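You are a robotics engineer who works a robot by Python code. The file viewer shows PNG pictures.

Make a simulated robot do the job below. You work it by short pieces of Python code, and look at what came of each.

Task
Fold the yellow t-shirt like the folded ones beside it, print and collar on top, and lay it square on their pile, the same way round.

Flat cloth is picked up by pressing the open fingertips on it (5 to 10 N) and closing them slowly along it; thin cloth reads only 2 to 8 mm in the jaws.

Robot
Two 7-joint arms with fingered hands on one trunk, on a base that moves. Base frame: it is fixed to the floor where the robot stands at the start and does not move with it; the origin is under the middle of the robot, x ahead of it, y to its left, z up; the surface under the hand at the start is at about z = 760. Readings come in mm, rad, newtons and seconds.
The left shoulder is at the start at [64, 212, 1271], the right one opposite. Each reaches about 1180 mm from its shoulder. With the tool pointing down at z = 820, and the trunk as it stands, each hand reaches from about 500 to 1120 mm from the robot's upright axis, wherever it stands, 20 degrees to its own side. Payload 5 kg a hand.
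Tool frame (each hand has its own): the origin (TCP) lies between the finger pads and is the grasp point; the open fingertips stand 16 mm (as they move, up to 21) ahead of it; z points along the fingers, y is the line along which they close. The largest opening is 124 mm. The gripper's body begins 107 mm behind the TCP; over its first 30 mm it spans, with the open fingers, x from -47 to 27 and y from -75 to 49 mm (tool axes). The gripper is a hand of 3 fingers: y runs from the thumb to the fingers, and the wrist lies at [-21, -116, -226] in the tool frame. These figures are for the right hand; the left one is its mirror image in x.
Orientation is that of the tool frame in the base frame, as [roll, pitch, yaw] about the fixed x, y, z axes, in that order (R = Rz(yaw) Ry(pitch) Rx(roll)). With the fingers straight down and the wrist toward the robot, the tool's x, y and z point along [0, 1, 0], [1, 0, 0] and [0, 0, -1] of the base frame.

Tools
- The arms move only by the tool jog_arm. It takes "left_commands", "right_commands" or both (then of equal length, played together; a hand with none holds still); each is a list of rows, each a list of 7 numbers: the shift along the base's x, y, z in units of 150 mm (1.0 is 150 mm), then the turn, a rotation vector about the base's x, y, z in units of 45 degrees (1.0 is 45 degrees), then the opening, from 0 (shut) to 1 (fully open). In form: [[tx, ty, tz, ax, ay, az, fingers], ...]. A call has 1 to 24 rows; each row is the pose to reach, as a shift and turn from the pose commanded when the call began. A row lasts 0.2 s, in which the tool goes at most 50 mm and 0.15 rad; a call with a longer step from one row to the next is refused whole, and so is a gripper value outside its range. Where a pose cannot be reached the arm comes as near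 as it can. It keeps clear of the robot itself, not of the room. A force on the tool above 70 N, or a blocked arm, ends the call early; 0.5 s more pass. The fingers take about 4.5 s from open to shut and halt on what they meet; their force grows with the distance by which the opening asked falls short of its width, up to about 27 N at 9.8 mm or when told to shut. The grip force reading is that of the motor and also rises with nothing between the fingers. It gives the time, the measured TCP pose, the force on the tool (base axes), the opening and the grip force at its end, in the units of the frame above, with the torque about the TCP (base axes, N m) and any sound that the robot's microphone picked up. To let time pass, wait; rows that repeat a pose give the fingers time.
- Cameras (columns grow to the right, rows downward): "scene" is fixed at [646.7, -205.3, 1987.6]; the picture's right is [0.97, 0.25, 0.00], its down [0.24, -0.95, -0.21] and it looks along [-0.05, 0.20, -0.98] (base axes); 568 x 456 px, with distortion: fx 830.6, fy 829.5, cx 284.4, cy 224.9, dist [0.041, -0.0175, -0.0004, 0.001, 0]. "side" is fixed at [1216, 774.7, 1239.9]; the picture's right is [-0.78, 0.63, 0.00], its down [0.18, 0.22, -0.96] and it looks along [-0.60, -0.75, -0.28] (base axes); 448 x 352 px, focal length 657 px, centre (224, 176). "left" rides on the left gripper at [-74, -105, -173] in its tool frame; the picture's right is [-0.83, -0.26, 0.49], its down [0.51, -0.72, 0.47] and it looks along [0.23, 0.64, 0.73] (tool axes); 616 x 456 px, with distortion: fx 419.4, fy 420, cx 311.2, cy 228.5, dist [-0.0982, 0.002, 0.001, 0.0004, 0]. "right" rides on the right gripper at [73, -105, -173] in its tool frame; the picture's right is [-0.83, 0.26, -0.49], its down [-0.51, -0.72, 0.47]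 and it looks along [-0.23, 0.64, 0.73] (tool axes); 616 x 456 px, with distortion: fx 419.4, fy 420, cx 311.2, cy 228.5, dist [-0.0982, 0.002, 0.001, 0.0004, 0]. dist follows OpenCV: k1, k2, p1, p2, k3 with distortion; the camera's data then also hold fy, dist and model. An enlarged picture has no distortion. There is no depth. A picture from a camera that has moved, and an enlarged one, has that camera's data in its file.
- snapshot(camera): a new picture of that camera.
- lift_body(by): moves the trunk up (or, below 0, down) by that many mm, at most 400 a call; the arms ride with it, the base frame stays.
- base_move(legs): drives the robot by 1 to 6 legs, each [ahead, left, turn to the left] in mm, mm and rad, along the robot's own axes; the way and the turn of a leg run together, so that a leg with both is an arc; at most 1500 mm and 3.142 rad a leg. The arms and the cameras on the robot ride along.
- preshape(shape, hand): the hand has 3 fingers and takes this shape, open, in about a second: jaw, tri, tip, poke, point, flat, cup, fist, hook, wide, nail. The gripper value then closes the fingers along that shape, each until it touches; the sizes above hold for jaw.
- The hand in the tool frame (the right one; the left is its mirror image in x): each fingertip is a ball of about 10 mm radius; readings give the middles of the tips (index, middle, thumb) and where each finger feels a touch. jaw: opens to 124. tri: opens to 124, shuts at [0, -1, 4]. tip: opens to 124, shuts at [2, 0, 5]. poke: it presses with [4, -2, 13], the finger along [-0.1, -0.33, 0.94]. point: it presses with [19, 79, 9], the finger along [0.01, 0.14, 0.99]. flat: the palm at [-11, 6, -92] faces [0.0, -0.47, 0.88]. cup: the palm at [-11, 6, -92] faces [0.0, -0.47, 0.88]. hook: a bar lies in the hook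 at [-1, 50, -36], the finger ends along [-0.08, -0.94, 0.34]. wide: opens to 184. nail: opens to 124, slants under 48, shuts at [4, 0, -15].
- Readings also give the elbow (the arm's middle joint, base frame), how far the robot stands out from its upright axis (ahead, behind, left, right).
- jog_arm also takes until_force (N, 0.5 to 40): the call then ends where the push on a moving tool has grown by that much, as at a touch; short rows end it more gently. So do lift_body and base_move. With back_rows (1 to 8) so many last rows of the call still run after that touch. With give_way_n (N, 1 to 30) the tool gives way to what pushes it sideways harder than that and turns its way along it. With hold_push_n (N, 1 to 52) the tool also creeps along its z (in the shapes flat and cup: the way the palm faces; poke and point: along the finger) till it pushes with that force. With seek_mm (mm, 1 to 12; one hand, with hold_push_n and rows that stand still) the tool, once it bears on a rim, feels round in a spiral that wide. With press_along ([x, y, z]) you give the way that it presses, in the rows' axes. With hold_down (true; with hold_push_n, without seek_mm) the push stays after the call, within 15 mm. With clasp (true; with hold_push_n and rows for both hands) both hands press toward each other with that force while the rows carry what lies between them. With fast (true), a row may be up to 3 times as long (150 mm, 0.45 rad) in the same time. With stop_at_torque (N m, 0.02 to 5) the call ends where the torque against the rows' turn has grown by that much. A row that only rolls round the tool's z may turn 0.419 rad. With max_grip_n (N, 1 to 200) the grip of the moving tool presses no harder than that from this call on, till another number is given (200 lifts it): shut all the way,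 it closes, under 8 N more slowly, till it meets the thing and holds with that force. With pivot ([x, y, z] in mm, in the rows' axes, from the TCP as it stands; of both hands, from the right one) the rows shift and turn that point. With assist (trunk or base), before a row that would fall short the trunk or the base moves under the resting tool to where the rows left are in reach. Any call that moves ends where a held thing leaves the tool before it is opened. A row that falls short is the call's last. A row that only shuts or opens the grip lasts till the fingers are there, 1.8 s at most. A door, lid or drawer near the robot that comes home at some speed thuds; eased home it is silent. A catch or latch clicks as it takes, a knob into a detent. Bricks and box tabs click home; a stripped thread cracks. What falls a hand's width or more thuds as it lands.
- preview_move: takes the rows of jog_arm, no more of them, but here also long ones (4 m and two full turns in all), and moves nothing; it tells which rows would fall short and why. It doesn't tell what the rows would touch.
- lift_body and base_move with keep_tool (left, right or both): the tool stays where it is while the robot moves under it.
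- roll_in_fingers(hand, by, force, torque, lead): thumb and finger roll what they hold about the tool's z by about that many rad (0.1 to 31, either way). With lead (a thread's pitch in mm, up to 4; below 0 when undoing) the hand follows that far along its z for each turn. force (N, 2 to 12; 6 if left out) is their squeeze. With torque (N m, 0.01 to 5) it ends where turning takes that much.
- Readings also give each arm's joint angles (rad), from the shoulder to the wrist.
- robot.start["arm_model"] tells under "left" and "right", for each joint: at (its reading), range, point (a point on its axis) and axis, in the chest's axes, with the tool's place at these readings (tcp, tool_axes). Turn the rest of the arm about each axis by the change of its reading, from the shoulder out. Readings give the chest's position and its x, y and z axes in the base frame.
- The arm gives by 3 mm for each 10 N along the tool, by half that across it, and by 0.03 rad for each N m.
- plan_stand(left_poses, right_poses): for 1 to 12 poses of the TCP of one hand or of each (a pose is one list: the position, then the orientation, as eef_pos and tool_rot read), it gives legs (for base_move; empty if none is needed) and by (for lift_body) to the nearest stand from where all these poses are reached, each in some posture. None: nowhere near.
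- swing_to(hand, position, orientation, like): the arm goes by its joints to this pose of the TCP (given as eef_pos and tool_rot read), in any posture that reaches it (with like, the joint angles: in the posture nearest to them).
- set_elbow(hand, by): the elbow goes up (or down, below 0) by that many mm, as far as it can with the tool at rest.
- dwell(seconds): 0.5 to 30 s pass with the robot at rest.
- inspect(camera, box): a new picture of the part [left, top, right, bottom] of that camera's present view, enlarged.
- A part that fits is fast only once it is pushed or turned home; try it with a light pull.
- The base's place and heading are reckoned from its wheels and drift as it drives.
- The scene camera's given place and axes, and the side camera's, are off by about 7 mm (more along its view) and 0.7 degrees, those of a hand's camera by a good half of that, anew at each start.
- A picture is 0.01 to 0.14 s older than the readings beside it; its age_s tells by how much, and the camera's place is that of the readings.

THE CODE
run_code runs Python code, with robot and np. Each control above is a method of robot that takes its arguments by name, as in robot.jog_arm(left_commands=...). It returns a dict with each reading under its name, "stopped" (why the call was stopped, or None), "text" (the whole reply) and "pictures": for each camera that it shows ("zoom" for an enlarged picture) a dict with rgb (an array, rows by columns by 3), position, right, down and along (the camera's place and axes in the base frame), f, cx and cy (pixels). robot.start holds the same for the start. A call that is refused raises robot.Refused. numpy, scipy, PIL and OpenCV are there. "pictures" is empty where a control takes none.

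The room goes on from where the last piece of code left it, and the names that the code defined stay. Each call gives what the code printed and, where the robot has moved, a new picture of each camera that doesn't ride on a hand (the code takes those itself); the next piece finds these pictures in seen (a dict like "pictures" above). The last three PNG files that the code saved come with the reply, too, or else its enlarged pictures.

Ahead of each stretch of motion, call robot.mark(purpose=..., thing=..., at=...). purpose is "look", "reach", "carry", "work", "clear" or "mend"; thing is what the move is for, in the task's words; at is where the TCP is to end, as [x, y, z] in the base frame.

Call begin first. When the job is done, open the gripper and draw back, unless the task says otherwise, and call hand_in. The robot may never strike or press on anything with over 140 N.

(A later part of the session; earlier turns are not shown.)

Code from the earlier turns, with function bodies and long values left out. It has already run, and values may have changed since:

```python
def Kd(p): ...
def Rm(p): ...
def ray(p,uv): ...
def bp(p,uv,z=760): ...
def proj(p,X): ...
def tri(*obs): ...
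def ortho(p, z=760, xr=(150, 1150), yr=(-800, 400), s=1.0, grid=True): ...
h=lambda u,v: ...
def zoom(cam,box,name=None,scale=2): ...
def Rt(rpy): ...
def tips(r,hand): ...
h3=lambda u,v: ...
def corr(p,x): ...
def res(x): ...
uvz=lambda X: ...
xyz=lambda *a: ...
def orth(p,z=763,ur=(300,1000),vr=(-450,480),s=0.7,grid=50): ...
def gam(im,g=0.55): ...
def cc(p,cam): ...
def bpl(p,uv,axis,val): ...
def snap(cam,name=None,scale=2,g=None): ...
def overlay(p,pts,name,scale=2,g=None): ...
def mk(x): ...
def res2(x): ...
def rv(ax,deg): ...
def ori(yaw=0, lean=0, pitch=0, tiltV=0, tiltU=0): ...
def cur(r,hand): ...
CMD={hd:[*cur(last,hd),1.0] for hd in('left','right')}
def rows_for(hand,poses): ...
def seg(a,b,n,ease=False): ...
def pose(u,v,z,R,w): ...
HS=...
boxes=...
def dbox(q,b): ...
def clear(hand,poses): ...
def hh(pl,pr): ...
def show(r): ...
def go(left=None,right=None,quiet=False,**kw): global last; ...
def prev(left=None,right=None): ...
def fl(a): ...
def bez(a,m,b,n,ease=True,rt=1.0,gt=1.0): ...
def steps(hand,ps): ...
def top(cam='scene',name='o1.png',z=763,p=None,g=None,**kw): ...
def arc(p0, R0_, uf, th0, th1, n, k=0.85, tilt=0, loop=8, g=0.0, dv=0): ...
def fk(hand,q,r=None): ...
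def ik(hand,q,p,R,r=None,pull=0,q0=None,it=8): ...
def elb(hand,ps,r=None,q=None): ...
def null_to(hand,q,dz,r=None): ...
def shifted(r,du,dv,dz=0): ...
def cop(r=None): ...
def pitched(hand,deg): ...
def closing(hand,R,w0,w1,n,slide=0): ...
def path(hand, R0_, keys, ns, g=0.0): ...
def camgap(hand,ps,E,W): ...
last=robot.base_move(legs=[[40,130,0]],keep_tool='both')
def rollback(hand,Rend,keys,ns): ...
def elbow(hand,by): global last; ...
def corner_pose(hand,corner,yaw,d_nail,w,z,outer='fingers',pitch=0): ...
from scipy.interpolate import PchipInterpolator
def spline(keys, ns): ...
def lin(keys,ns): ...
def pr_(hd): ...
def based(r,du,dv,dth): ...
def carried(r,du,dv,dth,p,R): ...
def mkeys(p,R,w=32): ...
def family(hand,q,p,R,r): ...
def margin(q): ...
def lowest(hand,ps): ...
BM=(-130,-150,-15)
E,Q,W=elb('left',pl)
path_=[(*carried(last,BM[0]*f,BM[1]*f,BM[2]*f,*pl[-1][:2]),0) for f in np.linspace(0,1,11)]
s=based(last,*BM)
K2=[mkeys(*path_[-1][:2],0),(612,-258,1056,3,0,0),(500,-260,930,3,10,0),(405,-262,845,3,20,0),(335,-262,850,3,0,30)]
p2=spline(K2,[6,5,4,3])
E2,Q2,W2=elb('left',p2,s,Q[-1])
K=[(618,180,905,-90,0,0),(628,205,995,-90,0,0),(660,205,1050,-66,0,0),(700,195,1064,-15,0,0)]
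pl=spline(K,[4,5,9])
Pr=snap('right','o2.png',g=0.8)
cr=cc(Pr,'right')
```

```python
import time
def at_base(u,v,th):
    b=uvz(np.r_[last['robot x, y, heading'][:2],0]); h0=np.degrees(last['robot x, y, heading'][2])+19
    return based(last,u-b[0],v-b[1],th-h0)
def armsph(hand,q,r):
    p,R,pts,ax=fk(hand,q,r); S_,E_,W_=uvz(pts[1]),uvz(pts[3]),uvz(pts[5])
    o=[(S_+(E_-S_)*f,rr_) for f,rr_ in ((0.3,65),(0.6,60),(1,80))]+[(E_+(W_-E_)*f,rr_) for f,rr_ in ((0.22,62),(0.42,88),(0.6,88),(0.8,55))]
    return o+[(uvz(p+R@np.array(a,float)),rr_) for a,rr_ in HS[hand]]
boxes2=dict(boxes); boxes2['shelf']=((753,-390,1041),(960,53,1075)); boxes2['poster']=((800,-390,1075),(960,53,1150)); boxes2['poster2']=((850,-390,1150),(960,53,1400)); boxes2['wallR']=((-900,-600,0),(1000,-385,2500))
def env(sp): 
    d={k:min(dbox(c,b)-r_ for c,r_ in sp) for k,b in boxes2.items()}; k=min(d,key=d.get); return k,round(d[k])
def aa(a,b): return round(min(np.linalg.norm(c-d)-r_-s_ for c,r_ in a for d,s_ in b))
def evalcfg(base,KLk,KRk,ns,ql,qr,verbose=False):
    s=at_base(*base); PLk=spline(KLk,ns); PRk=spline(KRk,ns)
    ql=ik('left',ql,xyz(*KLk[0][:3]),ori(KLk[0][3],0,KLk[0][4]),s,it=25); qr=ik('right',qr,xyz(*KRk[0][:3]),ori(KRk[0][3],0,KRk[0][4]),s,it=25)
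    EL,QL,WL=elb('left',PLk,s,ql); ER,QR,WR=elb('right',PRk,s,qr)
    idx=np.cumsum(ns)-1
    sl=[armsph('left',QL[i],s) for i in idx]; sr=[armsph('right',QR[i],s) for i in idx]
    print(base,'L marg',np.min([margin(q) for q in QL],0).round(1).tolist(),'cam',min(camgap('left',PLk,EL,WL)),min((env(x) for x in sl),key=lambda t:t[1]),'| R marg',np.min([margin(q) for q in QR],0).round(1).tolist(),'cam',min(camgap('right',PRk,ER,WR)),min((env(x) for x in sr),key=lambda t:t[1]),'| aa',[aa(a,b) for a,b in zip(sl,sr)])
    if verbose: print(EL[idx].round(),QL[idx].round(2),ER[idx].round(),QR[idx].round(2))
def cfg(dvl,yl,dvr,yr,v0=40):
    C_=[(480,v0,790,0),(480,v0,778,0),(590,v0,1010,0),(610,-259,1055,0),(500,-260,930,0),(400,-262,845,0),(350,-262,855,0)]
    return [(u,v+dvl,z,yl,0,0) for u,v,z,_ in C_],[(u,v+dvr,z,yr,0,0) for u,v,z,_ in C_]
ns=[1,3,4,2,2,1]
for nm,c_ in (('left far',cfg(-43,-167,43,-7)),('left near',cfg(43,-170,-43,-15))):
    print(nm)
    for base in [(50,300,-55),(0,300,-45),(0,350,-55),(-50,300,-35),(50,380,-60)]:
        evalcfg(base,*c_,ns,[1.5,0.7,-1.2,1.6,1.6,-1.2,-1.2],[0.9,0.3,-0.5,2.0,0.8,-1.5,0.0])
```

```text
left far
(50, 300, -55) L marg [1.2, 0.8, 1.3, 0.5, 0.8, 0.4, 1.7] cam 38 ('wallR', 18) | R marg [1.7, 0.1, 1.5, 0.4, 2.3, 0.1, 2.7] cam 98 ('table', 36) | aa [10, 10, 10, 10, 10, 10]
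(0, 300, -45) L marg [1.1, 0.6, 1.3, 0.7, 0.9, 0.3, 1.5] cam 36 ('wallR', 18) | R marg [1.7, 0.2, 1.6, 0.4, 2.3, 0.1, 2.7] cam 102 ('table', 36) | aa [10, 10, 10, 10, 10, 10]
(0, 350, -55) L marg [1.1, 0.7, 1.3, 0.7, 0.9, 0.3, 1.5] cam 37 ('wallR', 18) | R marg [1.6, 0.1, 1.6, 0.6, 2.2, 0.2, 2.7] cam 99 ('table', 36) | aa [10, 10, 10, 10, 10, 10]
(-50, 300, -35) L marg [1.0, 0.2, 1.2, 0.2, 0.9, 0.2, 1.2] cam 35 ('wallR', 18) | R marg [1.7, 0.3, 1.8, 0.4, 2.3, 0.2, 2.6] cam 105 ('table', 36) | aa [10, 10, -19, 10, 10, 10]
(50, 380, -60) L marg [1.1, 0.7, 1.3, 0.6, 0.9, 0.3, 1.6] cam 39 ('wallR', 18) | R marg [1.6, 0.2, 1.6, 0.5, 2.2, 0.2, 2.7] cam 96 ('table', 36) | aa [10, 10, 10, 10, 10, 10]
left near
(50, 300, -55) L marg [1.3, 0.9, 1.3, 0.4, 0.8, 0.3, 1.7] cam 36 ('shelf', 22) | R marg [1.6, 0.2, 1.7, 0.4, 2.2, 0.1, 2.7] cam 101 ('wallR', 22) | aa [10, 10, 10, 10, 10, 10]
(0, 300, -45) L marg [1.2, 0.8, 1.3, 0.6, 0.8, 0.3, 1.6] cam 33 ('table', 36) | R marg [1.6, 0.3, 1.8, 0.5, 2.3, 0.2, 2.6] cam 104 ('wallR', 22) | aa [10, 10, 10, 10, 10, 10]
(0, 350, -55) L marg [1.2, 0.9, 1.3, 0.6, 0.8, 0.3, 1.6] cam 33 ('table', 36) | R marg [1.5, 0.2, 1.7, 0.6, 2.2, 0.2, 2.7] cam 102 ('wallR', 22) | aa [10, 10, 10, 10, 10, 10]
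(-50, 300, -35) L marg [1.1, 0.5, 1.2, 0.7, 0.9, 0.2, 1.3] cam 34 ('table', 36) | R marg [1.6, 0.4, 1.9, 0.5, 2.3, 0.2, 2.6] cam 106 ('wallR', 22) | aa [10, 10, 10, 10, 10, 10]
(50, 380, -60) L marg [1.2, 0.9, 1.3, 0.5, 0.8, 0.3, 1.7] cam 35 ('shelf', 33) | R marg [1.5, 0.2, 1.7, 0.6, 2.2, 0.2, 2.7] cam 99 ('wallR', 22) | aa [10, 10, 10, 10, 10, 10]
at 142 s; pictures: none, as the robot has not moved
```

```python
def spl2(keys,ns):
    # keys: u,v,z,yaw,tiltV,tiltU,width
    K=np.array(keys,float); t=np.r_[0,np.cumsum(ns)]; f=PchipInterpolator(t,K)
    return [(xyz(k[:3]),ori(k[3],0,0,k[4],k[5]),k[6]/124) for k in f(np.arange(1,t[-1]+1))]
def track(hand,ps,s,q):
    E=[];Q=[];W=[]
    for p,R,g in ps:
        q=ik(hand,q,p,R,s,it=4); f=fk(hand,q,s); E.append(uvz(f[2][3])); W.append(uvz(f[2][5])); Q.append(q)
        if np.linalg.norm(f[0]-p)>3: return None
    return np.array(E),np.array(Q),np.array(W)
def keys2(dv,yaw,v0,u0,tilt,lean):
    C_=[(u0,v0,779,0,0),(u0,v0,778,0,0),(585,v0,1005,0.6,0.6),(610,-259,1055,0.8,1),(500,-260,930,1,1),(402,-262,845,1,1),(365,-262,855,1,1)]
    return [(u,v+dv,z,yaw,tilt*a,-lean*b,0) for u,v,z,a,b in C_]
ns=[1,3,3,2,2,1]; idx=np.cumsum(ns)-1
def one(hand,base,K,q0,dzs):
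    s=at_base(*base); ps=spl2(K,ns); q=ik(hand,q0,ps[0][0],ps[0][1],s,it=20); out=[]
    for dz in dzs:
        qq=null_to(hand,q,dz,s) if dz else q
        t=track(hand,ps,s,qq)
        if t is None: continue
        E,Q,W=t; sp=[armsph(hand,Q[i],s) for i in idx]
        m=np.min([margin(x) for x in Q]); j6=abs(Q[:,5]).max(); cg=min(camgap(hand,ps,E,W)); en=min((env(x) for x in sp[1:]),key=lambda t:t[1])
        out.append((min((m-0.15)*200,(1.8-j6)*200,cg-55,en[1]),dz,round(m,2),round(j6,2),cg,en,E[0].round().tolist(),E[-1].round().tolist()))
    return max(out) if out else None
t0=time.time()
for nm,(dl,yl,dr,yr,ll,lr) in (('far',(-48,-167,48,-7,6,6)),('near',(48,-168,-48,-14,8,4))):
    print(nm)
    for base in [(0,300,-45),(-50,300,-35),(-50,220,-30),(-100,220,-30),(-100,300,-40)]:
        a=one('left',base,keys2(dl,yl,90,500,22,ll),[1.5,0.7,-1.2,1.6,1.6,-1.2,-1.2],(150,280))
        b=one('right',base,keys2(dr,yr,90,500,22,lr),[0.9,0.3,-0.5,2.0,0.8,-1.5,0.0],(0,80))
        print(base,'\n   L',a,'\n   R',b)
print(time.time()-t0)
```

```text
far
(0, 300, -45) 
   L (22, 150, np.float64(0.48), np.float64(1.23), 77, ('pile', 36), [671.0, 427.0, 1225.0], [549.0, 83.0, 1306.0]) 
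   R (np.float64(15.893231079839975), 0, np.float64(0.23), np.float64(1.68), 107, ('pile', 41), [2.0, 9.0, 812.0], [-216.0, -83.0, 843.0])
(-50, 300, -35) 
   L (19, 150, np.float64(0.35), np.float64(1.38), 74, ('pile', 36), [599.0, 438.0, 1211.0], [481.0, 117.0, 1283.0]) 
   R (np.float64(25.49867025201675), 0, np.float64(0.31), np.float64(1.67), 108, ('pile', 41), [6.0, -12.0, 818.0], [-232.0, -124.0, 855.0])
(-50, 220, -30) 
   L (21, 150, np.float64(0.39), np.float64(1.31), 76, ('pile', 36), [583.0, 435.0, 1214.0], [507.0, 102.0, 1300.0]) 
   R (np.float64(3.4217386906877865), 0, np.float64(0.17), np.float64(1.73), 108, ('pile', 41), [31.0, -60.0, 813.0], [-237.0, -184.0, 851.0])
(-100, 220, -30) 
   L (22, 150, np.float64(0.42), np.float64(1.38), 77, ('pile', 36), [535.0, 423.0, 1223.0], [463.0, 111.0, 1304.0]) 
   R (np.float64(15.64984371193377), 0, np.float64(0.23), np.float64(1.66), 108, ('pile', 41), [21.0, -53.0, 826.0], [-235.0, -199.0, 844.0])
(-100, 300, -40) 
   L (21, 150, np.float64(0.47), np.float64(1.42), 76, ('pile', 36), [562.0, 425.0, 1228.0], [455.0, 117.0, 1296.0]) 
   R (22, 80, np.float64(0.41), np.float64(1.51), 109, ('wallR', 22), [39.0, -135.0, 915.0], [-263.0, -279.0, 980.0])
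near
(0, 300, -45) 
   L (np.float64(26.600359210789897), 150, np.float64(0.28), np.float64(1.17), 82, ('pile', 36), [664.0, 500.0, 1259.0], [568.0, 124.0, 1379.0]) 
   R (26, 0, np.float64(0.32), np.float64(1.66), 108, ('wallR', 26), [-13.0, -24.0, 817.0], [-196.0, -110.0, 851.0])
(-50, 300, -35) 
   L (25, 150, np.float64(0.46), np.float64(1.24), 80, ('pile', 36), [593.0, 522.0, 1228.0], [530.0, 186.0, 1319.0]) 
   R (26, 0, np.float64(0.36), np.float64(1.65), 108, ('wallR', 26), [-11.0, -46.0, 823.0], [-216.0, -144.0, 862.0])
(-50, 220, -30) 
   L (27, 150, np.float64(0.42), np.float64(1.25), 82, ('pile', 36), [567.0, 515.0, 1236.0], [540.0, 169.0, 1339.0]) 
   R (np.float64(15.001546254532094), 0, np.float64(0.28), np.float64(1.72), 109, ('wallR', 19), [10.0, -99.0, 815.0], [-229.0, -199.0, 855.0])
(-100, 220, -30) 
   L (27, 150, np.float64(0.42), np.float64(1.29), 82, ('pile', 36), [520.0, 504.0, 1239.0], [499.0, 187.0, 1335.0]) 
   R (22, 0, np.float64(0.33), np.float64(1.66), 109, ('wallR', 22), [2.0, -91.0, 825.0], [-231.0, -214.0, 850.0])
(-100, 300, -40) 
   L (27, 150, np.float64(0.38), np.float64(1.25), 82, ('pile', 36), [556.0, 507.0, 1246.0], [498.0, 187.0, 1336.0]) 
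   R (26, 0, np.float64(0.29), np.float64(1.56), 108, ('wallR', 26), [-21.0, -29.0, 838.0], [-214.0, -146.0, 857.0])
5.276302814483643
at 142 s; pictures: none, as the robot has not moved
```

```python
for v0 in (60,140):
  for nm,(dl,yl,dr,yr,ll,lr) in (('far',(-48,-167,48,-7,6,6)),('near',(48,-168,-48,-14,8,4))):
    base=(-80,300,-38)
    print(v0,nm,'\n   L',one('left',base,keys2(dl,yl,v0,490,22,ll),[1.5,0.7,-1.2,1.6,1.6,-1.2,-1.2],(60,120)),'\n   R',one('right',base,keys2(dr,yr,v0,490,22,lr),[0.9,0.3,-0.5,2.0,0.8,-1.5,0.0],(0,)))
K=[(700,195,1064,-15,0,0),(715,160,1005,-5,0,0),(690,150,965,0,4,0),(590,140,878,0,12,0),(495,135,802,0,20,0)]
pl=spline(K,[4,3,6,6]); E,Q,W=elb('left',pl)
print(steps('left',pl),clear('left',pl),E[[3,6,12,-1]].round(),Q[[3,6,12,-1]].round(2).tolist(),hh(pl,[CMD['right']]*len(pl)))
```

```text
60 far 
   L (17, 120, np.float64(0.46), np.float64(1.44), 72, ('pile', 36), [572.0, 419.0, 1186.0], [476.0, 130.0, 1255.0]) 
   R (np.float64(26.40308047218271), 0, np.float64(0.28), np.float64(1.6), 108, ('pile', 41), [-16.0, -18.0, 826.0], [-231.0, -128.0, 850.0])
60 near 
   L (20, 120, np.float64(0.6), np.float64(1.32), 75, ('pile', 36), [568.0, 506.0, 1201.0], [528.0, 211.0, 1272.0]) 
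   R (26, 0, np.float64(0.37), np.float64(1.58), 108, ('wallR', 26), [-30.0, -51.0, 831.0], [-216.0, -148.0, 859.0])
140 far 
   L (17, 120, np.float64(0.46), np.float64(1.44), 72, ('pile', 36), [570.0, 493.0, 1198.0], [476.0, 130.0, 1255.0]) 
   R (np.float64(6.394430177447691), 0, np.float64(0.18), np.float64(1.64), 108, ('pile', 41), [-0.0, 23.0, 823.0], [-227.0, -120.0, 846.0])
140 near 
   L (21, 120, np.float64(0.53), np.float64(1.32), 76, ('pile', 36), [555.0, 572.0, 1223.0], [524.0, 203.0, 1292.0]) 
   R (np.float64(24.71980860813205), 0, np.float64(0.27), np.float64(1.63), 108, ('wallR', 26), [-17.0, -12.0, 825.0], [-212.0, -142.0, 855.0])
(np.float64(23.8), 0.05) {'shelf': 74, 'table': 47} [[ 439.  571. 1069.]
 [ 425.  569. 1040.]
 [ 376.  590.  976.]
 [ 327.  596.  926.]] [[1.52, 0.24, -1.06, 1.71, 0.54, -1.67, 1.01], [1.46, 0.24, -1.12, 1.78, 0.39, -1.69, 1.15], [1.3, 0.29, -1.31, 1.99, 0.09, -1.71, 1.33], [1.16, 0.31, -1.53, 2.07, -0.25, -1.74, 1.48]] -36
at 142 s; pictures: none, as the robot has not moved
```

```python
for base in [(-100,300,-36),(-130,290,-34)]:
    b0=uvz(np.r_[last['robot x, y, heading'][:2],0]); q=np.array(last['left_joint angles']); p,R=cur(last,'left')
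    for f in np.linspace(0,1,8)[1:]:
        s=at_base(b0[0]+(base[0]-b0[0])*f,b0[1]+(base[1]-b0[1])*f,base[2]*f); q=ik('left',q,p,R,s)
    print(base,q.round(2),uvz(fk('left',q,s)[2][3]))
    K=[(700,195,1064,-15,0,0),(708,150,1005,-5,0,0),(685,135,965,0,4,0),(590,115,878,0,10,0),(495,110,802,0,16,0),(455,110,800,0,0,30)]
    pl=spline(K,[4,3,6,6,3]); E,Q,W=elb('left',pl,s,q)
    pr0=carried(last,base[0]-b0[0],base[1]-b0[1],base[2],*cur(last,'right'))
    print(clear('left',pl),E[[3,12,18,-1]].round(),Q[[3,12,18,-1]].round(2).tolist(),hh(pl,[pr0]*len(pl)),uvz(pr0[0]))
    for nm,(dl,yl,dr,yr,ll,lr) in (('far',(-48,-167,48,-7,6,6)),('near',(48,-168,-48,-14,8,4))):
        print(nm,'\n   L',one('left',base,keys2(dl,yl,110,490,22,ll),[1.5,0.7,-1.2,1.6,1.6,-1.2,-1.2],(120,)),'\n   R',one('right',base,keys2(dr,yr,110,490,22,lr),[0.9,0.3,-0.5,2.0,0.8,-1.5,0.0],(0,)))
```

```text
(-100, 300, -36) [ 1.3  1.1 -0.7  2.   0.8 -1.6  1. ] [ 482.9  645.4 1132.1]
{'shelf': 63, 'table': 51} [[ 493.  590. 1093.]
 [ 457.  574. 1015.]
 [ 419.  563.  962.]
 [ 415.  562.  956.]] [[1.29, 0.94, -0.74, 1.95, 0.64, -1.7, 1.17], [1.09, 0.84, -0.94, 2.14, 0.2, -1.78, 1.51], [0.97, 0.76, -1.13, 2.2, -0.12, -1.86, 1.65], [0.94, 0.75, -1.0, 2.23, 0.19, -1.88, 1.63]] 210 [125.3 -96.8 831.2]
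far 
   L (18, 120, np.float64(0.33), np.float64(1.51), 73, ('pile', 36), [548.0, 464.0, 1192.0], [451.0, 135.0, 1252.0]) 
   R (np.float64(15.81700307092354), 0, np.float64(0.23), np.float64(1.61), 108, ('pile', 41), [-7.0, 5.0, 828.0], [-231.0, -133.0, 850.0])
near 
   L (21, 120, np.float64(0.58), np.float64(1.34), 76, ('pile', 36), [538.0, 547.0, 1210.0], [503.0, 216.0, 1278.0]) 
   R (26, 0, np.float64(0.32), np.float64(1.59), 108, ('wallR', 26), [-23.0, -29.0, 830.0], [-218.0, -153.0, 859.0])
(-130, 290, -34) [ 1.3  1.  -0.7  1.9  0.8 -1.6  0.9] [ 450.8  633.3 1127.9]
{'shelf': 63, 'table': 51} [[ 460.  580. 1092.]
 [ 421.  575. 1017.]
 [ 384.  569.  966.]
 [ 382.  568.  962.]] [[1.32, 0.9, -0.75, 1.86, 0.63, -1.66, 1.1], [1.11, 0.83, -0.94, 2.08, 0.21, -1.72, 1.46], [0.98, 0.76, -1.1, 2.16, -0.1, -1.79, 1.61], [0.96, 0.75, -0.98, 2.19, 0.21, -1.82, 1.58]] 225 [109.  -98.7 831.2]
far 
   L None 
   R (np.float64(13.63866412640567), 0, np.float64(0.22), np.float64(1.58), 108, ('pile', 41), [-9.0, 0.0, 835.0], [-234.0, -150.0, 850.0])
near 
   L (22, 120, np.float64(0.58), np.float64(1.38), 77, ('pile', 36), [504.0, 539.0, 1210.0], [474.0, 224.0, 1276.0]) 
   R (26, 0, np.float64(0.31), np.float64(1.57), 108, ('wallR', 26), [-24.0, -35.0, 836.0], [-223.0, -169.0, 860.0])
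at 142 s; pictures: none, as the robot has not moved
```

```python
robot.mark(purpose='carry',thing='folded yellow t-shirt (turn toward the pile)',at=[float(x) for x in CMD['left'][0]])
r=robot.base_move(legs=[[-60,12,float(np.radians(-35))]],keep_tool='left'); last=r
for hd in('left','right'): CMD[hd]=[*cur(last,hd),CMD[hd][2]]
show(r); print(r['text'][-400:])
print(uvz(np.r_[last['robot x, y, heading'][:2],0]),np.degrees(last['robot x, y, heading'][2])+19, mkeys(*CMD['left'][:2]), mkeys(*CMD['right'][:2]))
Pr=snap('right','o2.png',g=0.8)
```

```text
t 147.9 stopped: None
left [ 702.9  196.3 1064. ] err [0. 0. 0.] 0.0 F [ 0.4 -0.2 -0.4] w 1.6 gf 26.7 elbow [ 480.   645.5 1131.9]
   tips [[-7.5, 10.0, 4.5], [15.0, 7.4, 3.1], [0.2, -7.8, 1.9]] q [1.323, 1.051, -0.681, 2.0, 0.815, -1.616, 0.988]
right [132.7 -91.6 830.9] err [0. 0. 0.] 0.0 F [0.  0.  0.4] w 31.2 gf 0.0 elbow [-475.9  214.7  923. ]
   tips [[8.6, 25.1, 5.5], [-14.7, 24.6, 4.9], [-0.7, -26.6, 4.3]] q [-0.4, 0.145, 0.047, 2.456, 0.525, -0.232, -0.4]
[-14.7, 24.6, 4.9], [-0.7, -26.6, 4.3]]
right_joint angles: [-0.4, 0.145, 0.047, 2.456, 0.525, -0.232, -0.4]
right_elbow: [-380.1, 358.0, 923.0]
trunk travel left (down, up): [-462.0, 101.0]
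robot x, y, heading: [1.2, 318.5, -0.935]
stands out: [780.0, 340.0, 710.0, 370.0]
chest position: [28.5, 279.0, 1278.4]
chest axes: [[0.54, -0.7329, -0.4138], [0.8051, 0.5932, 0.0], [0.2454, -0.3331, 0.9104]]
[-102.6  301.5    0. ] -34.57155384473197 (np.float64(702.8748265966515), np.float64(196.32999805614816), np.float64(1064.0), np.float64(-15.021658407067624), np.float64(0.09125159890323004), 32) (np.float64(132.65032227583362), np.float64(-91.60399554668716), np.float64(830.9), np.float64(-24.70701505498823), np.float64(43.979791790499156), 32)
at 148 s; pictures: scene, side, o2.png
```

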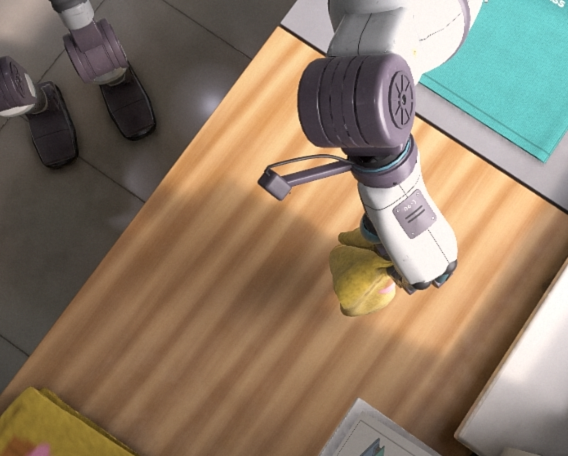

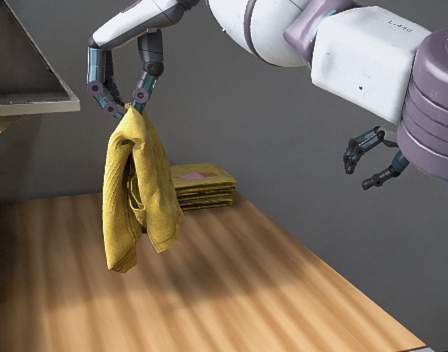

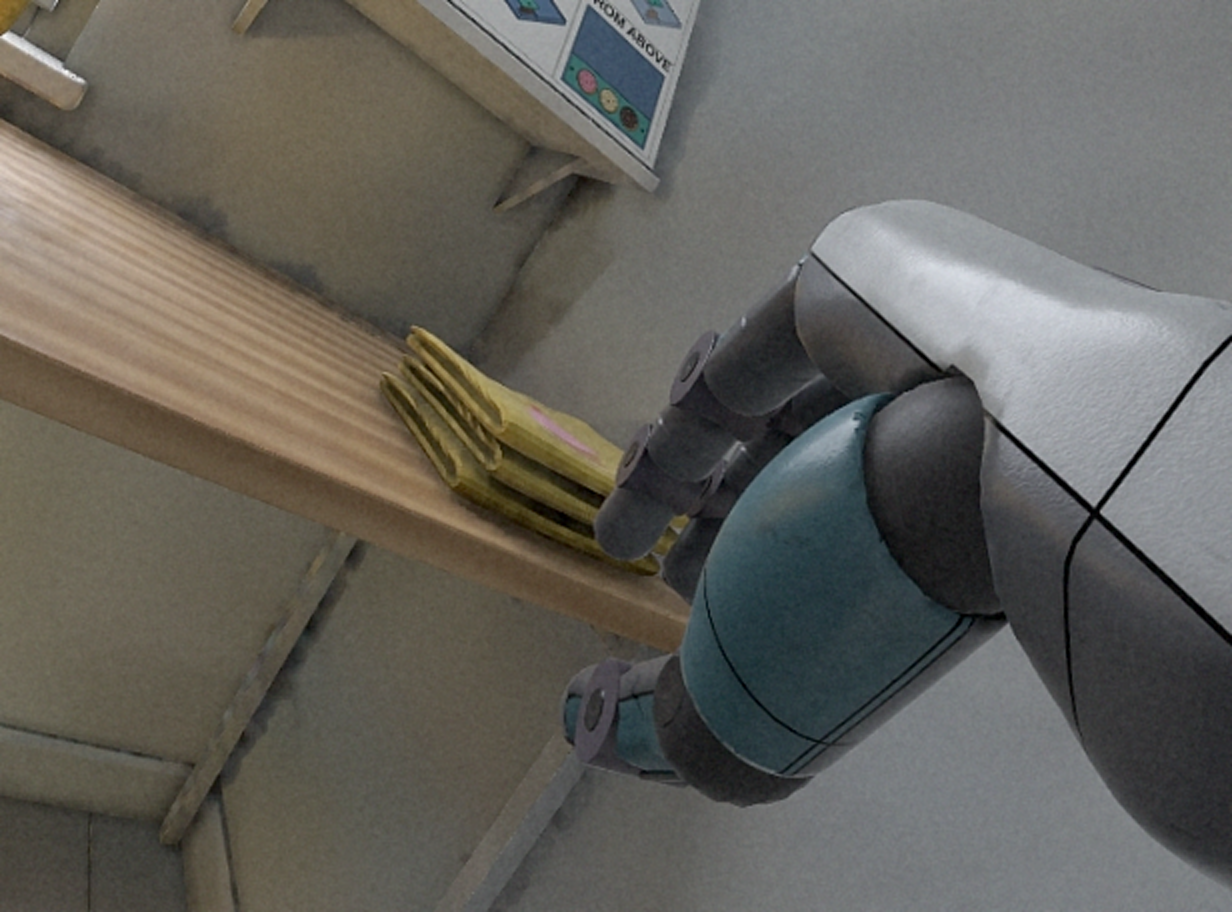

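```python
K=[mkeys(*CMD['left'][:2],0),(712,150,1003,-4,0,0),(688,130,962,0,4,0),(590,114,876,0,10,0),(490,110,800,0,16,0)]
pl=spline(K,[4,3,6,6]); print(steps('left',pl),clear('left',pl)); prev(pl,None)
robot.mark(purpose='work',thing='folded yellow t-shirt (turn it print up)',at=[float(x) for x in pl[-1][0]])
r=go(pl,None)
Pl=snap('left','o1.png',g=0.8); Zs=zoom('side',(80,170,300,340),'o2.png'); Za=zoom('scene',(170,220,370,400),'o3.png')
```

```text
(np.float64(23.4), 0.059) {'shelf': 58, 'table': 49}
every row is in reach
left fingertips at the last pose, as now bent (base frame): [[507.0, -66.0, 798.0], [511.0, -43.0, 798.0], [493.0, -52.0, 796.0]]
t 153.5 stopped: None
left [489.3 110.6 799.8] err [-0.7  0.6 -0.2] 0.1 F [ 0.5 -0.2 -0.2] w 1.6 gf 27.1 elbow [413.  563.1 958. ]
   tips [[-7.5, 10.0, 4.5], [14.5, 8.3, 3.9], [0.2, -7.8, 1.9]] q [0.977, 0.737, -1.152, 2.194, -0.131, -1.868, 1.646]
right [132.5 -91.5 831.2] err [-0.1  0.1  0.3] 0.1 F [-0.1 -0.3  0. ] w 31.2 gf 0.0 elbow [-475.8  214.7  924.1]
   tips [[8.6, 25.1, 5.5], [-14.7, 24.6, 4.9], [-0.7, -26.6, 4.3]] q [-0.401, 0.145, 0.047, 2.456, 0.525, -0.23, -0.4]
   left joints allow a turn about the tool's z of : [5.585, -0.175]
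at 155 s; pictures: scene, side, o1.png, o2.png, o3.png
```

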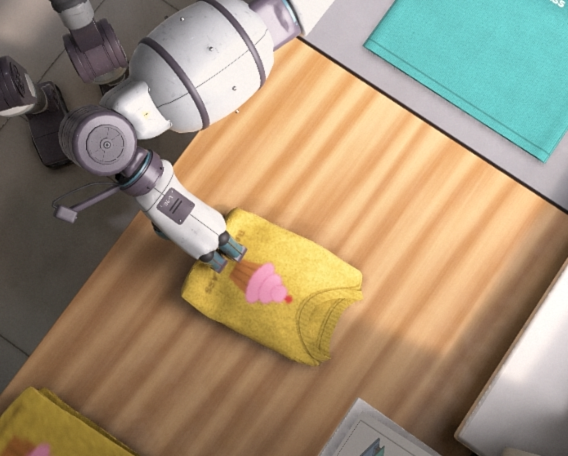

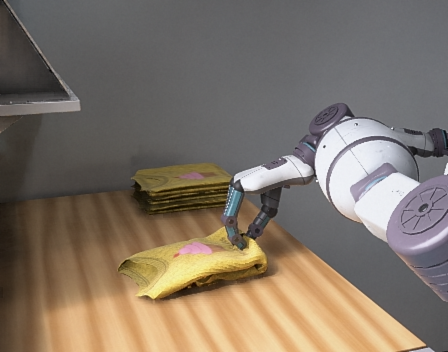

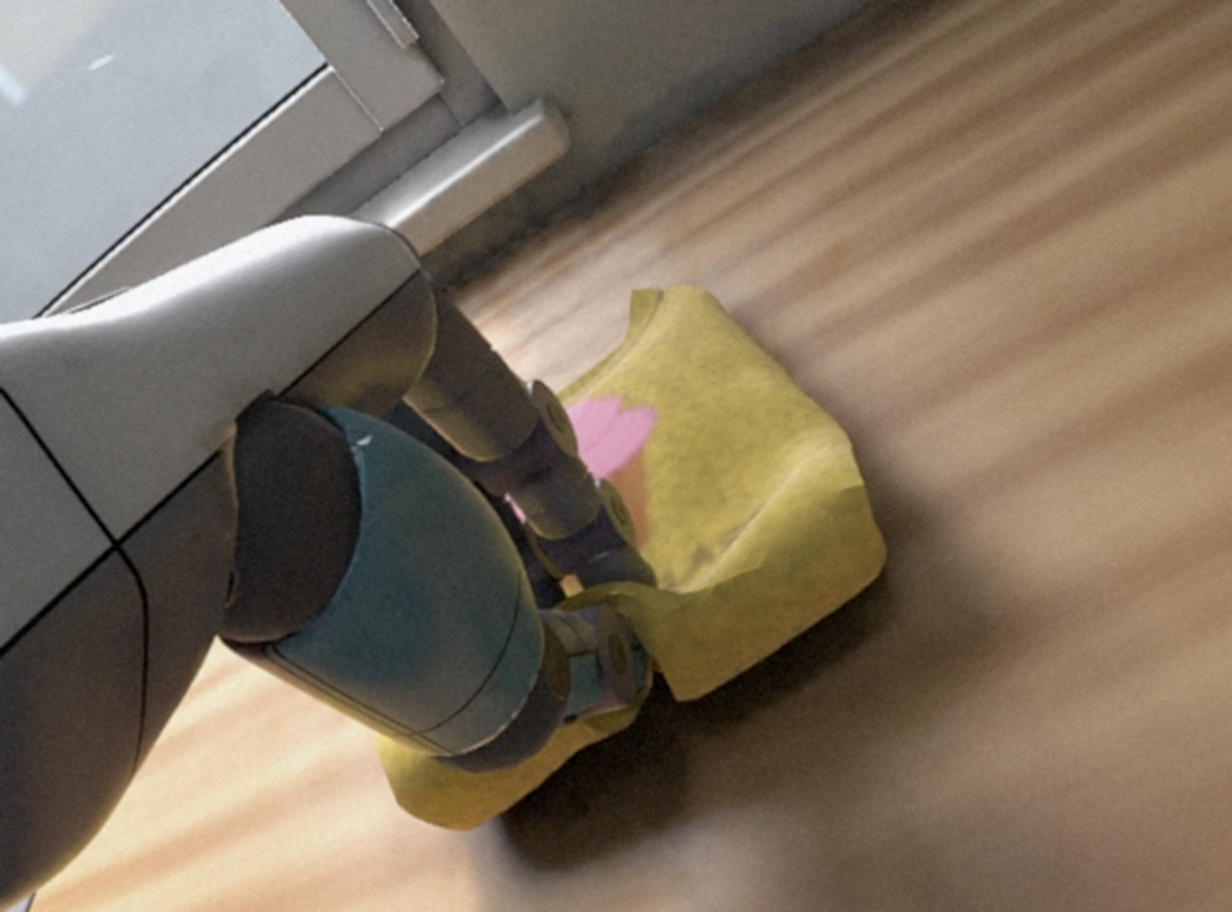

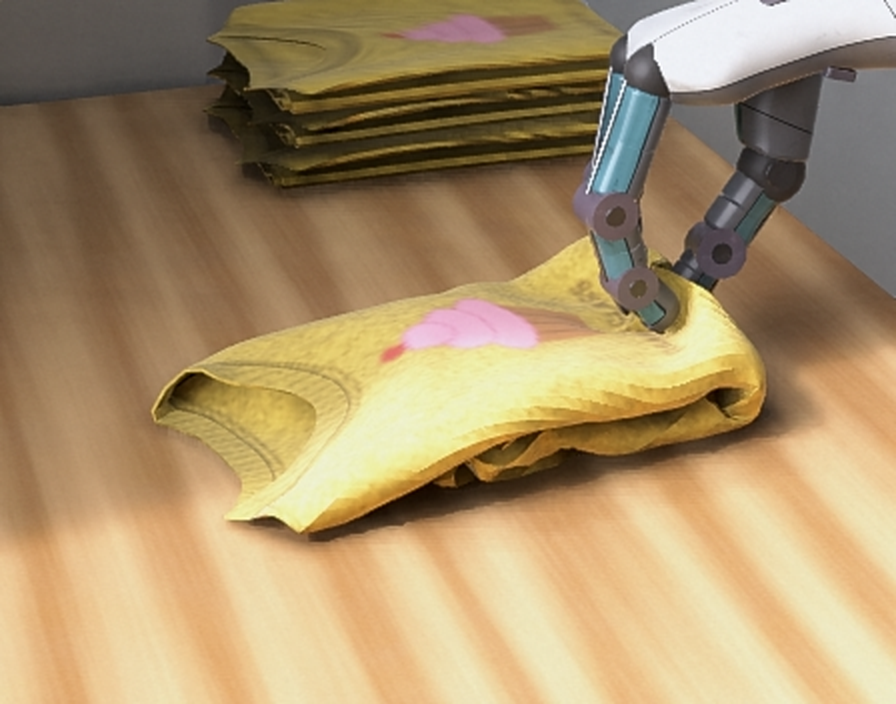

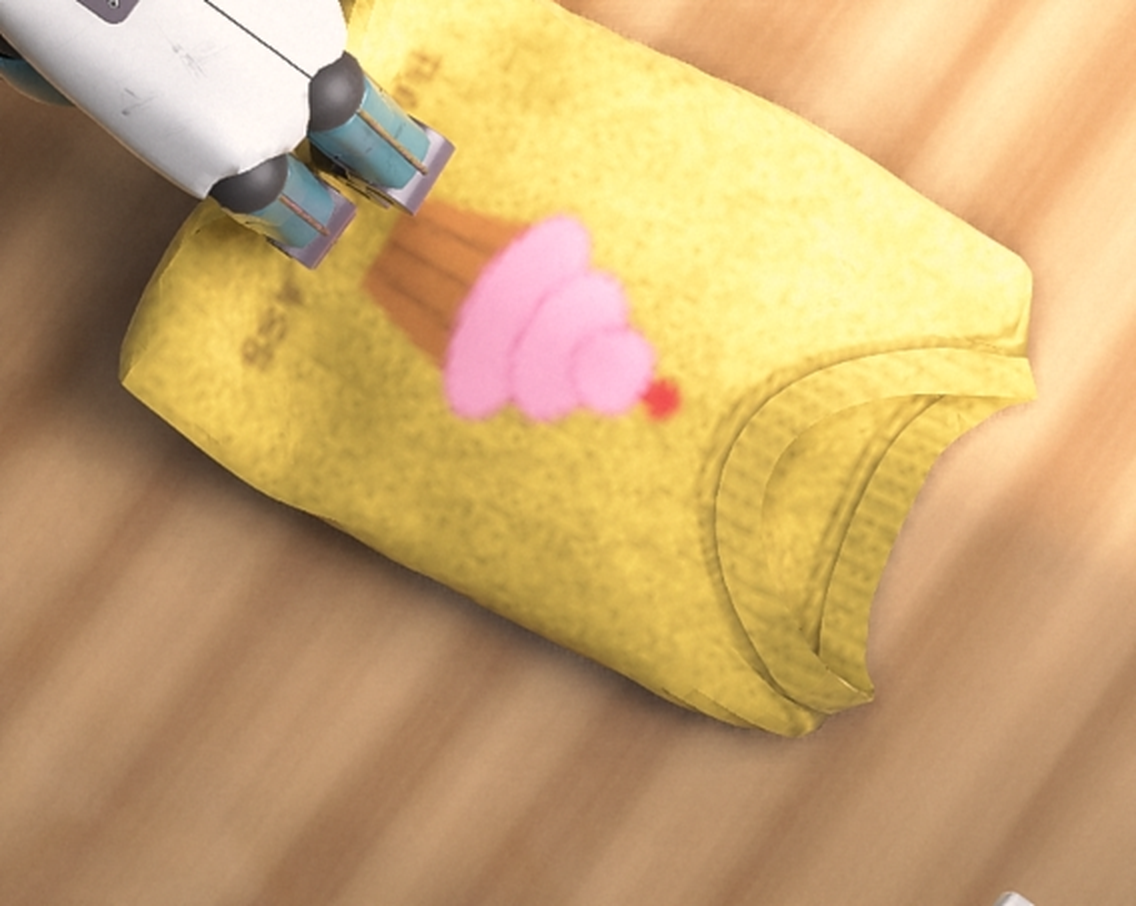

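```python
top('scene','o1.png',z=785,ur=(430,760),vr=(-20,240),s=0.33,grid=20,p=Za)
Zs=zoom('side',(110,225,275,310),'o2.png',scale=3)
Zl=zoom('left',(170,130,470,430),'o3.png')
cs=cc(Zs,'side')
print(tri((cc(Za,'scene'),h(661,398)),(cc(zoom('side',(80,170,300,340)),'side'),h(392,354))))
```

```text
(array([622.2, -84.2, 793.4]), [0.2, 0.2])
at 160 s; pictures: o1.png, o2.png, o3.png
```

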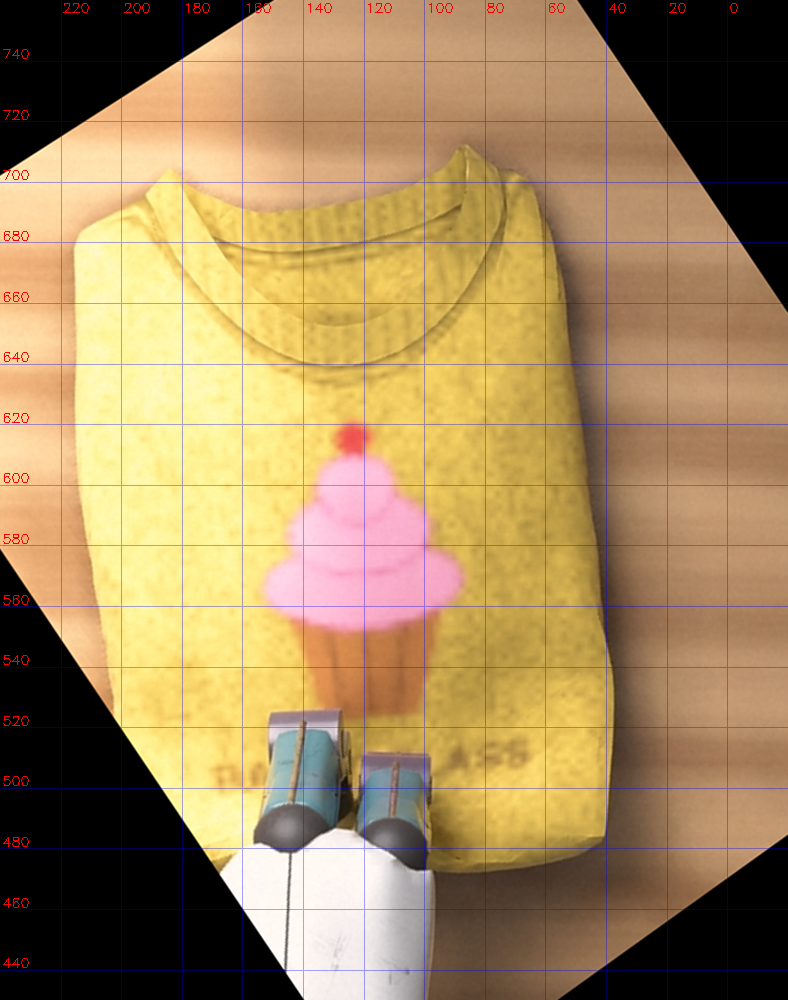

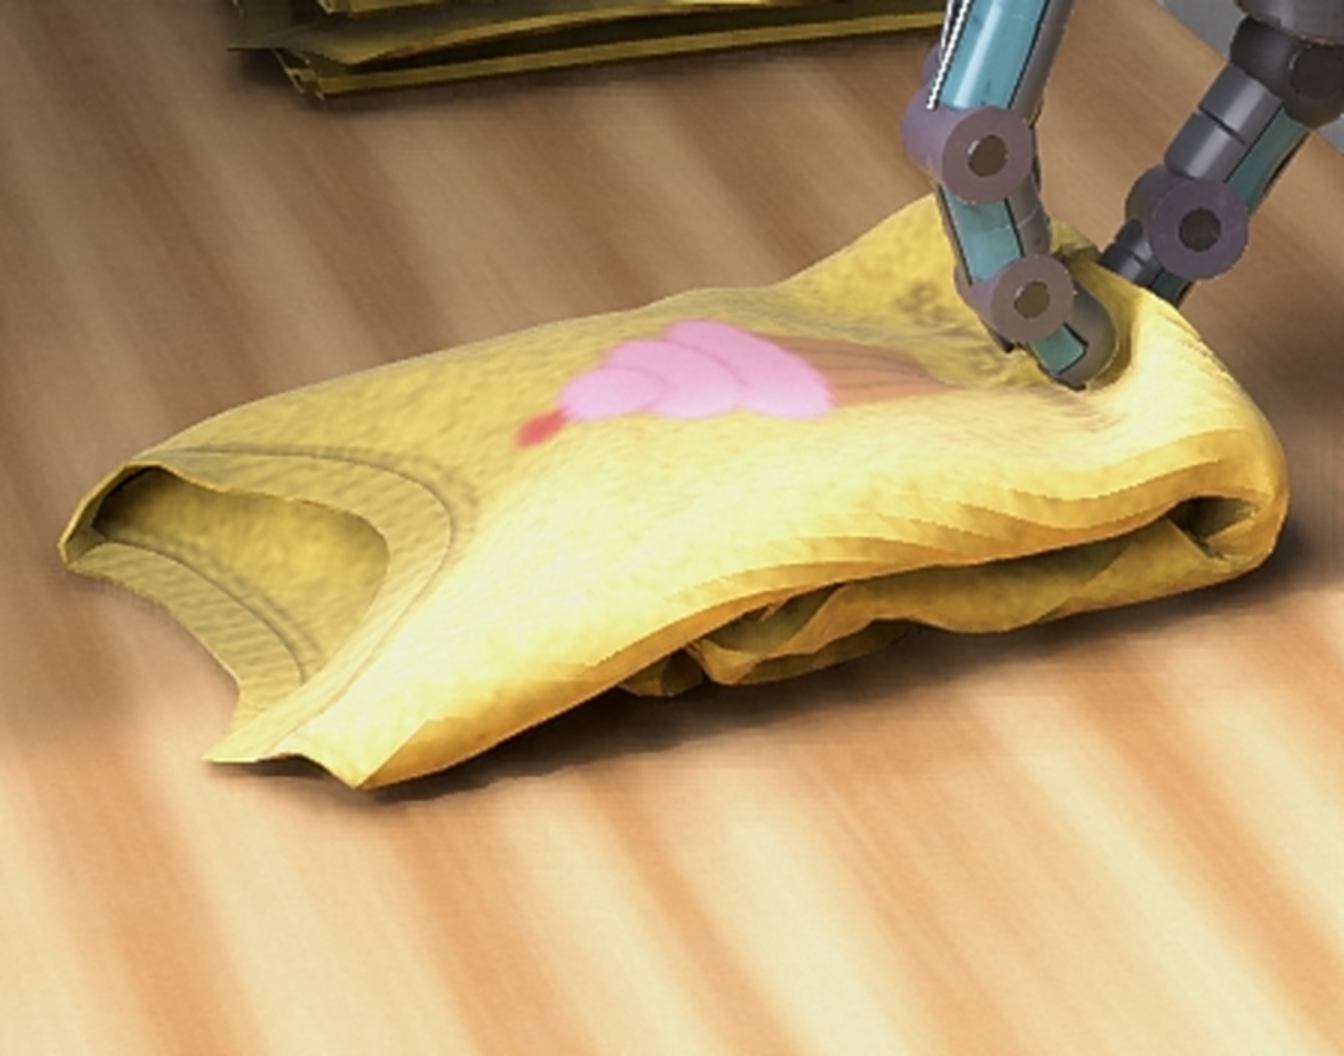

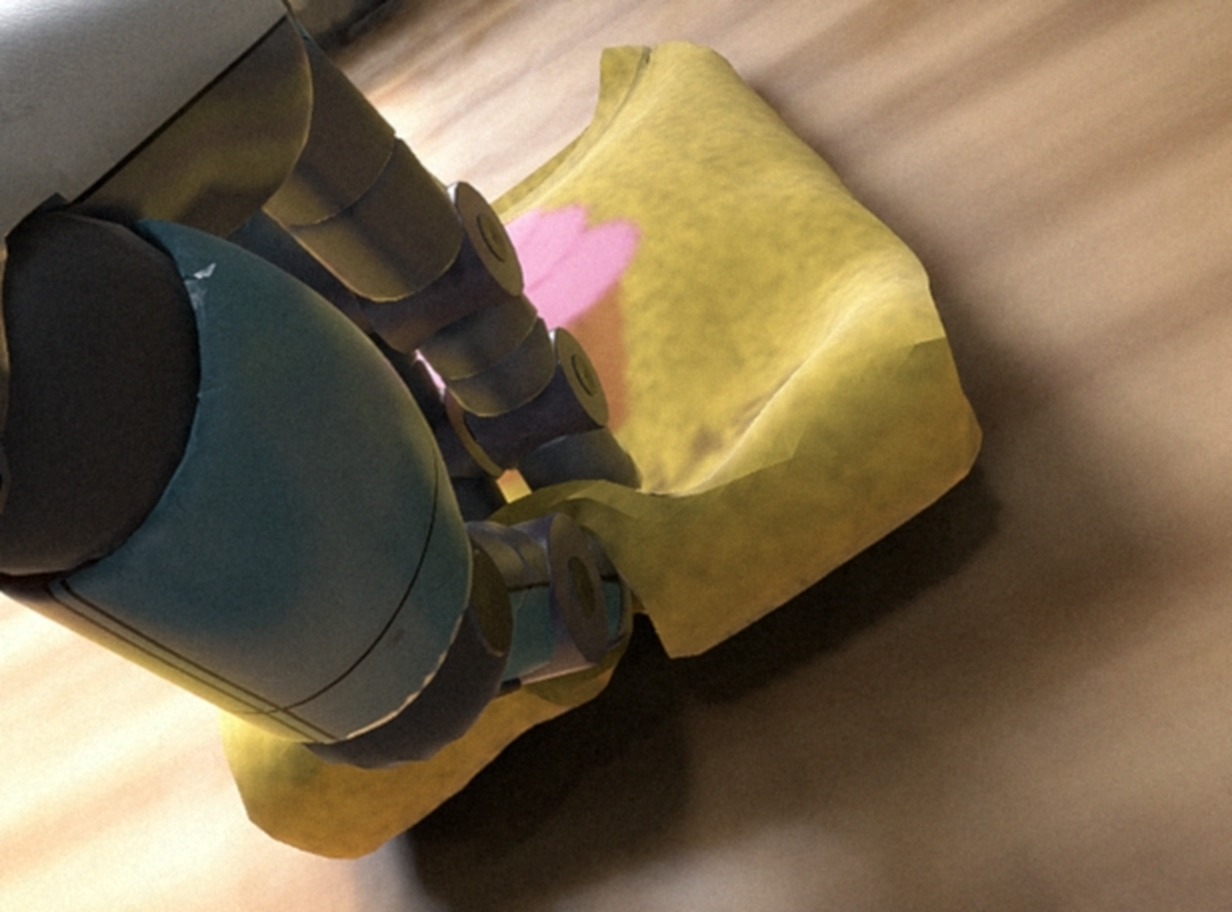

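```python
def spl3(keys,ns):
    # keys: u,v,z,yaw,pitch,tiltV,tiltU,width
    K=np.array(keys,float); t=np.r_[0,np.cumsum(ns)]; f=PchipInterpolator(t,K)
    return [(xyz(k[:3]),ori(k[3],0,k[4],k[5],k[6]),k[7]/124) for k in f(np.arange(1,t[-1]+1))]
REL=spl3([(490,110,800,0,16,0,0,0),(478,110,799,0,10,0,0,26),(456,110,802,0,2,0,0,38),(455,125,860,-12,0,0,0,44)],[4,3,4])
TURN=spl3([(455,125,860,-12,0,0,0,44),(475,165,885,-90,-3,0,0,44),(484,168,835,-168,-7,0,0,44)],[11,11])
def later(dv,yaw,pit,lean):
    return spl3([(484,119+dv,835,yaw,pit/2,0,0,0),(490,119+dv,780,yaw,pit,0,0,0),(585,125+dv,1005,yaw,pit/2,12,-lean*0.7,0),(610,-257+dv,1060,yaw-2,0,18,-lean,0),(500,-260+dv,930,yaw-2,0,22,-lean,0),(402,-262+dv,850,yaw-2,0,22,-lean,0),(360,-262+dv,860,yaw-2,0,22,-lean,0)],[1,3,4,2,2,1])
LL=later(48,-168,-14,8); LR=later(-48,-10,14,6)
E,Q,W=track('left',REL,last,np.array(last['left_joint angles'])); print(steps('left',REL),E[-1].round(),Q[-1].round(2))
for dz in (0,100,160,220):
    q=null_to('left',Q[-1],dz) if dz else Q[-1]
    t=track('left',TURN+LL,last,q)
    if t is None: print(dz,'none'); continue
    E2,Q2,W2=t; ii=[0,10,21,22,25,29,33]
    print(dz,'marg',np.min([margin(x) for x in Q2],0).round(2).tolist(),'cam',np.array(camgap('left',TURN+LL,E2,W2))[ii],'Ez',E2[ii,2].round(),min((env(armsph('left',Q2[i],last)) for i in ii if i!=22),key=lambda t:t[1]))
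RA=spl3([(*mkeys(*CMD['right'][:2])[:5],0,0,32),(300,-30,870,-18,30,0,0,40),(440,45,870,-12,14,0,0,44),(484,71,835,-10,7,0,0,44)],[9,8,5])
E3,Q3,W3=track('right',RA+LR,last,np.array(last['right_joint angles']))
print('R marg',np.min([margin(x) for x in Q3],0).round(2).tolist(),'j6',Q3[:,5].min().round(2),E3[ii].round().tolist(),[env(armsph('right',Q3[i],last)) for i in ii],min(lowest('right',RA)))
print('aa',[aa(armsph('left',a,last),armsph('right',b,last)) for a,b in zip(Q2,Q3)])
```

```text
(np.float64(22.0), 0.079) [431. 595. 996.] [ 1.   0.8 -1.   2.3  0.3 -1.8  1.5]
0 marg [1.13, 0.62, 1.25, 0.14, 1.13, 0.31, 1.35] cam [109 109  58  64  49  55  67] Ez [1014. 1136. 1094. 1077. 1167. 1212. 1074.] ('pile', 41)
100 marg [0.99, 0.65, 0.93, 0.14, 0.99, 0.42, 1.33] cam [109 109  74  79  64  65  84] Ez [1112. 1203. 1172. 1156. 1243. 1268. 1166.] ('pile', 41)
160 marg [0.85, 0.62, 0.66, 0.14, 0.8, 0.49, 1.26] cam [109 109  84  89  74  73  95] Ez [1169. 1244. 1224. 1210. 1294. 1310. 1236.] ('pile', 41)
220 marg [0.6, 0.54, 0.28, 0.14, 0.58, 0.56, 1.13] cam [109 109  93  98  84  81 102] Ez [1228. 1304. 1281. 1270. 1353. 1352. 1307.] ('pile', 41)
R marg [0.8, -0.24, 2.1, 0.01, 2.37, 0.53, 2.14] j6 -1.47 [[-451.0, 224.0, 906.0], [-177.0, 269.0, 826.0], [-9.0, 274.0, 858.0], [-56.0, 269.0, 841.0], [94.0, 265.0, 910.0], [201.0, -3.0, 980.0], [35.0, 78.0, 837.0]] [('table', 222), ('table', 129), ('table', 92), ('table', 31), ('shelf', 123), ('wallR', 34), ('wallR', 28)] 56
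aa [244, 240, 238, 238, 239, 241, 225, 204, 182, 160, 136, 112, 90, 70, 55, 44, 39, 29, 22, 19, 18, 17, 11, 12, 15, 16, 18, 19, 20, 20, 20, 20, 20, 20, 20]
at 160 s; pictures: none, as the robot has not moved
```

```python
qn=np.array(last['right_joint angles']); tgt=RA[-1]
qt=ik('right',[0.9,0.3,-0.5,2.0,0.8,-1.5,0.0],tgt[0]+[0,0,20],tgt[1],last,it=25); print(qt.round(2),uvz(fk('right',qt)[2][3]))
for dz in (0,30):
    q1=null_to('right',qt,dz) if dz else qt
    ps=[]
    for f in np.linspace(0,1,23)[1:]:
        f2=f*f*(3-2*f)*0.5+f*0.5
        p,R,pts,ax=fk('right',qn+(q1-qn)*f2); ps.append((p,R,40/124))
    t=track('right',ps,last,qn)
    print(dz,q1.round(2),steps('right',ps),[uvz(x[0]).round().tolist() for x in ps[::4]],[np.round(mkeys(*x[:2])[3:5]).tolist() for x in ps[::4]],lowest('right',ps))
    print('   tracked',t[1][-1].round(2),t[0][::4].round().tolist())
```

```text
[ 0.8  0.1 -0.8  2.   0.1 -1.5  0.4] [-19.1 -47.  835.7]
0 [ 0.8  0.1 -0.8  2.   0.1 -1.5  0.4] (np.float64(28.0), 0.055) [[146.0, -86.0, 827.0], [227.0, -45.0, 810.0], [323.0, 10.0, 804.0], [401.0, 57.0, 814.0], [452.0, 77.0, 831.0], [480.0, 73.0, 851.0]] [[-25.0, 43.0], [-23.0, 39.0], [-17.0, 31.0], [-10.0, 22.0], [-7.0, 13.0], [-9.0, 8.0]] [191, 174, 154, 133, 110, 88, 68, 51, 40, 31, 22, 24, 28, 33, 38, 43, 49, 55, 60, 66, 71, 76]
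   tracked [ 0.5 -0.3 -0.4  2.  -0.2 -1.5 -0.1] [[-465.0, 211.0, 913.0], [-394.0, 196.0, 860.0], [-285.0, 187.0, 816.0], [-170.0, 185.0, 801.0], [-80.0, 186.0, 809.0], [-25.0, 184.0, 823.0]]
30 [ 0.9  0.2 -0.9  2.   0.1 -1.5  0.6] (np.float64(30.5), 0.062) [[148.0, -84.0, 829.0], [239.0, -36.0, 819.0], [338.0, 31.0, 823.0], [412.0, 83.0, 832.0], [456.0, 95.0, 841.0], [480.0, 76.0, 852.0]] [[-25.0, 44.0], [-23.0, 40.0], [-17.0, 32.0], [-8.0, 23.0], [-6.0, 13.0], [-9.0, 8.0]] [190, 171, 150, 128, 107, 87, 70, 59, 47, 39, 40, 43, 46, 49, 52, 55, 59, 62, 66, 69, 73, 76]
   tracked [ 0.5 -0.3 -0.5  2.  -0.2 -1.5 -0.1] [[-465.0, 210.0, 913.0], [-390.0, 187.0, 856.0], [-276.0, 174.0, 811.0], [-162.0, 170.0, 798.0], [-77.0, 168.0, 807.0], [-27.0, 162.0, 818.0]]
at 160 s; pictures: none, as the robot has not moved
```

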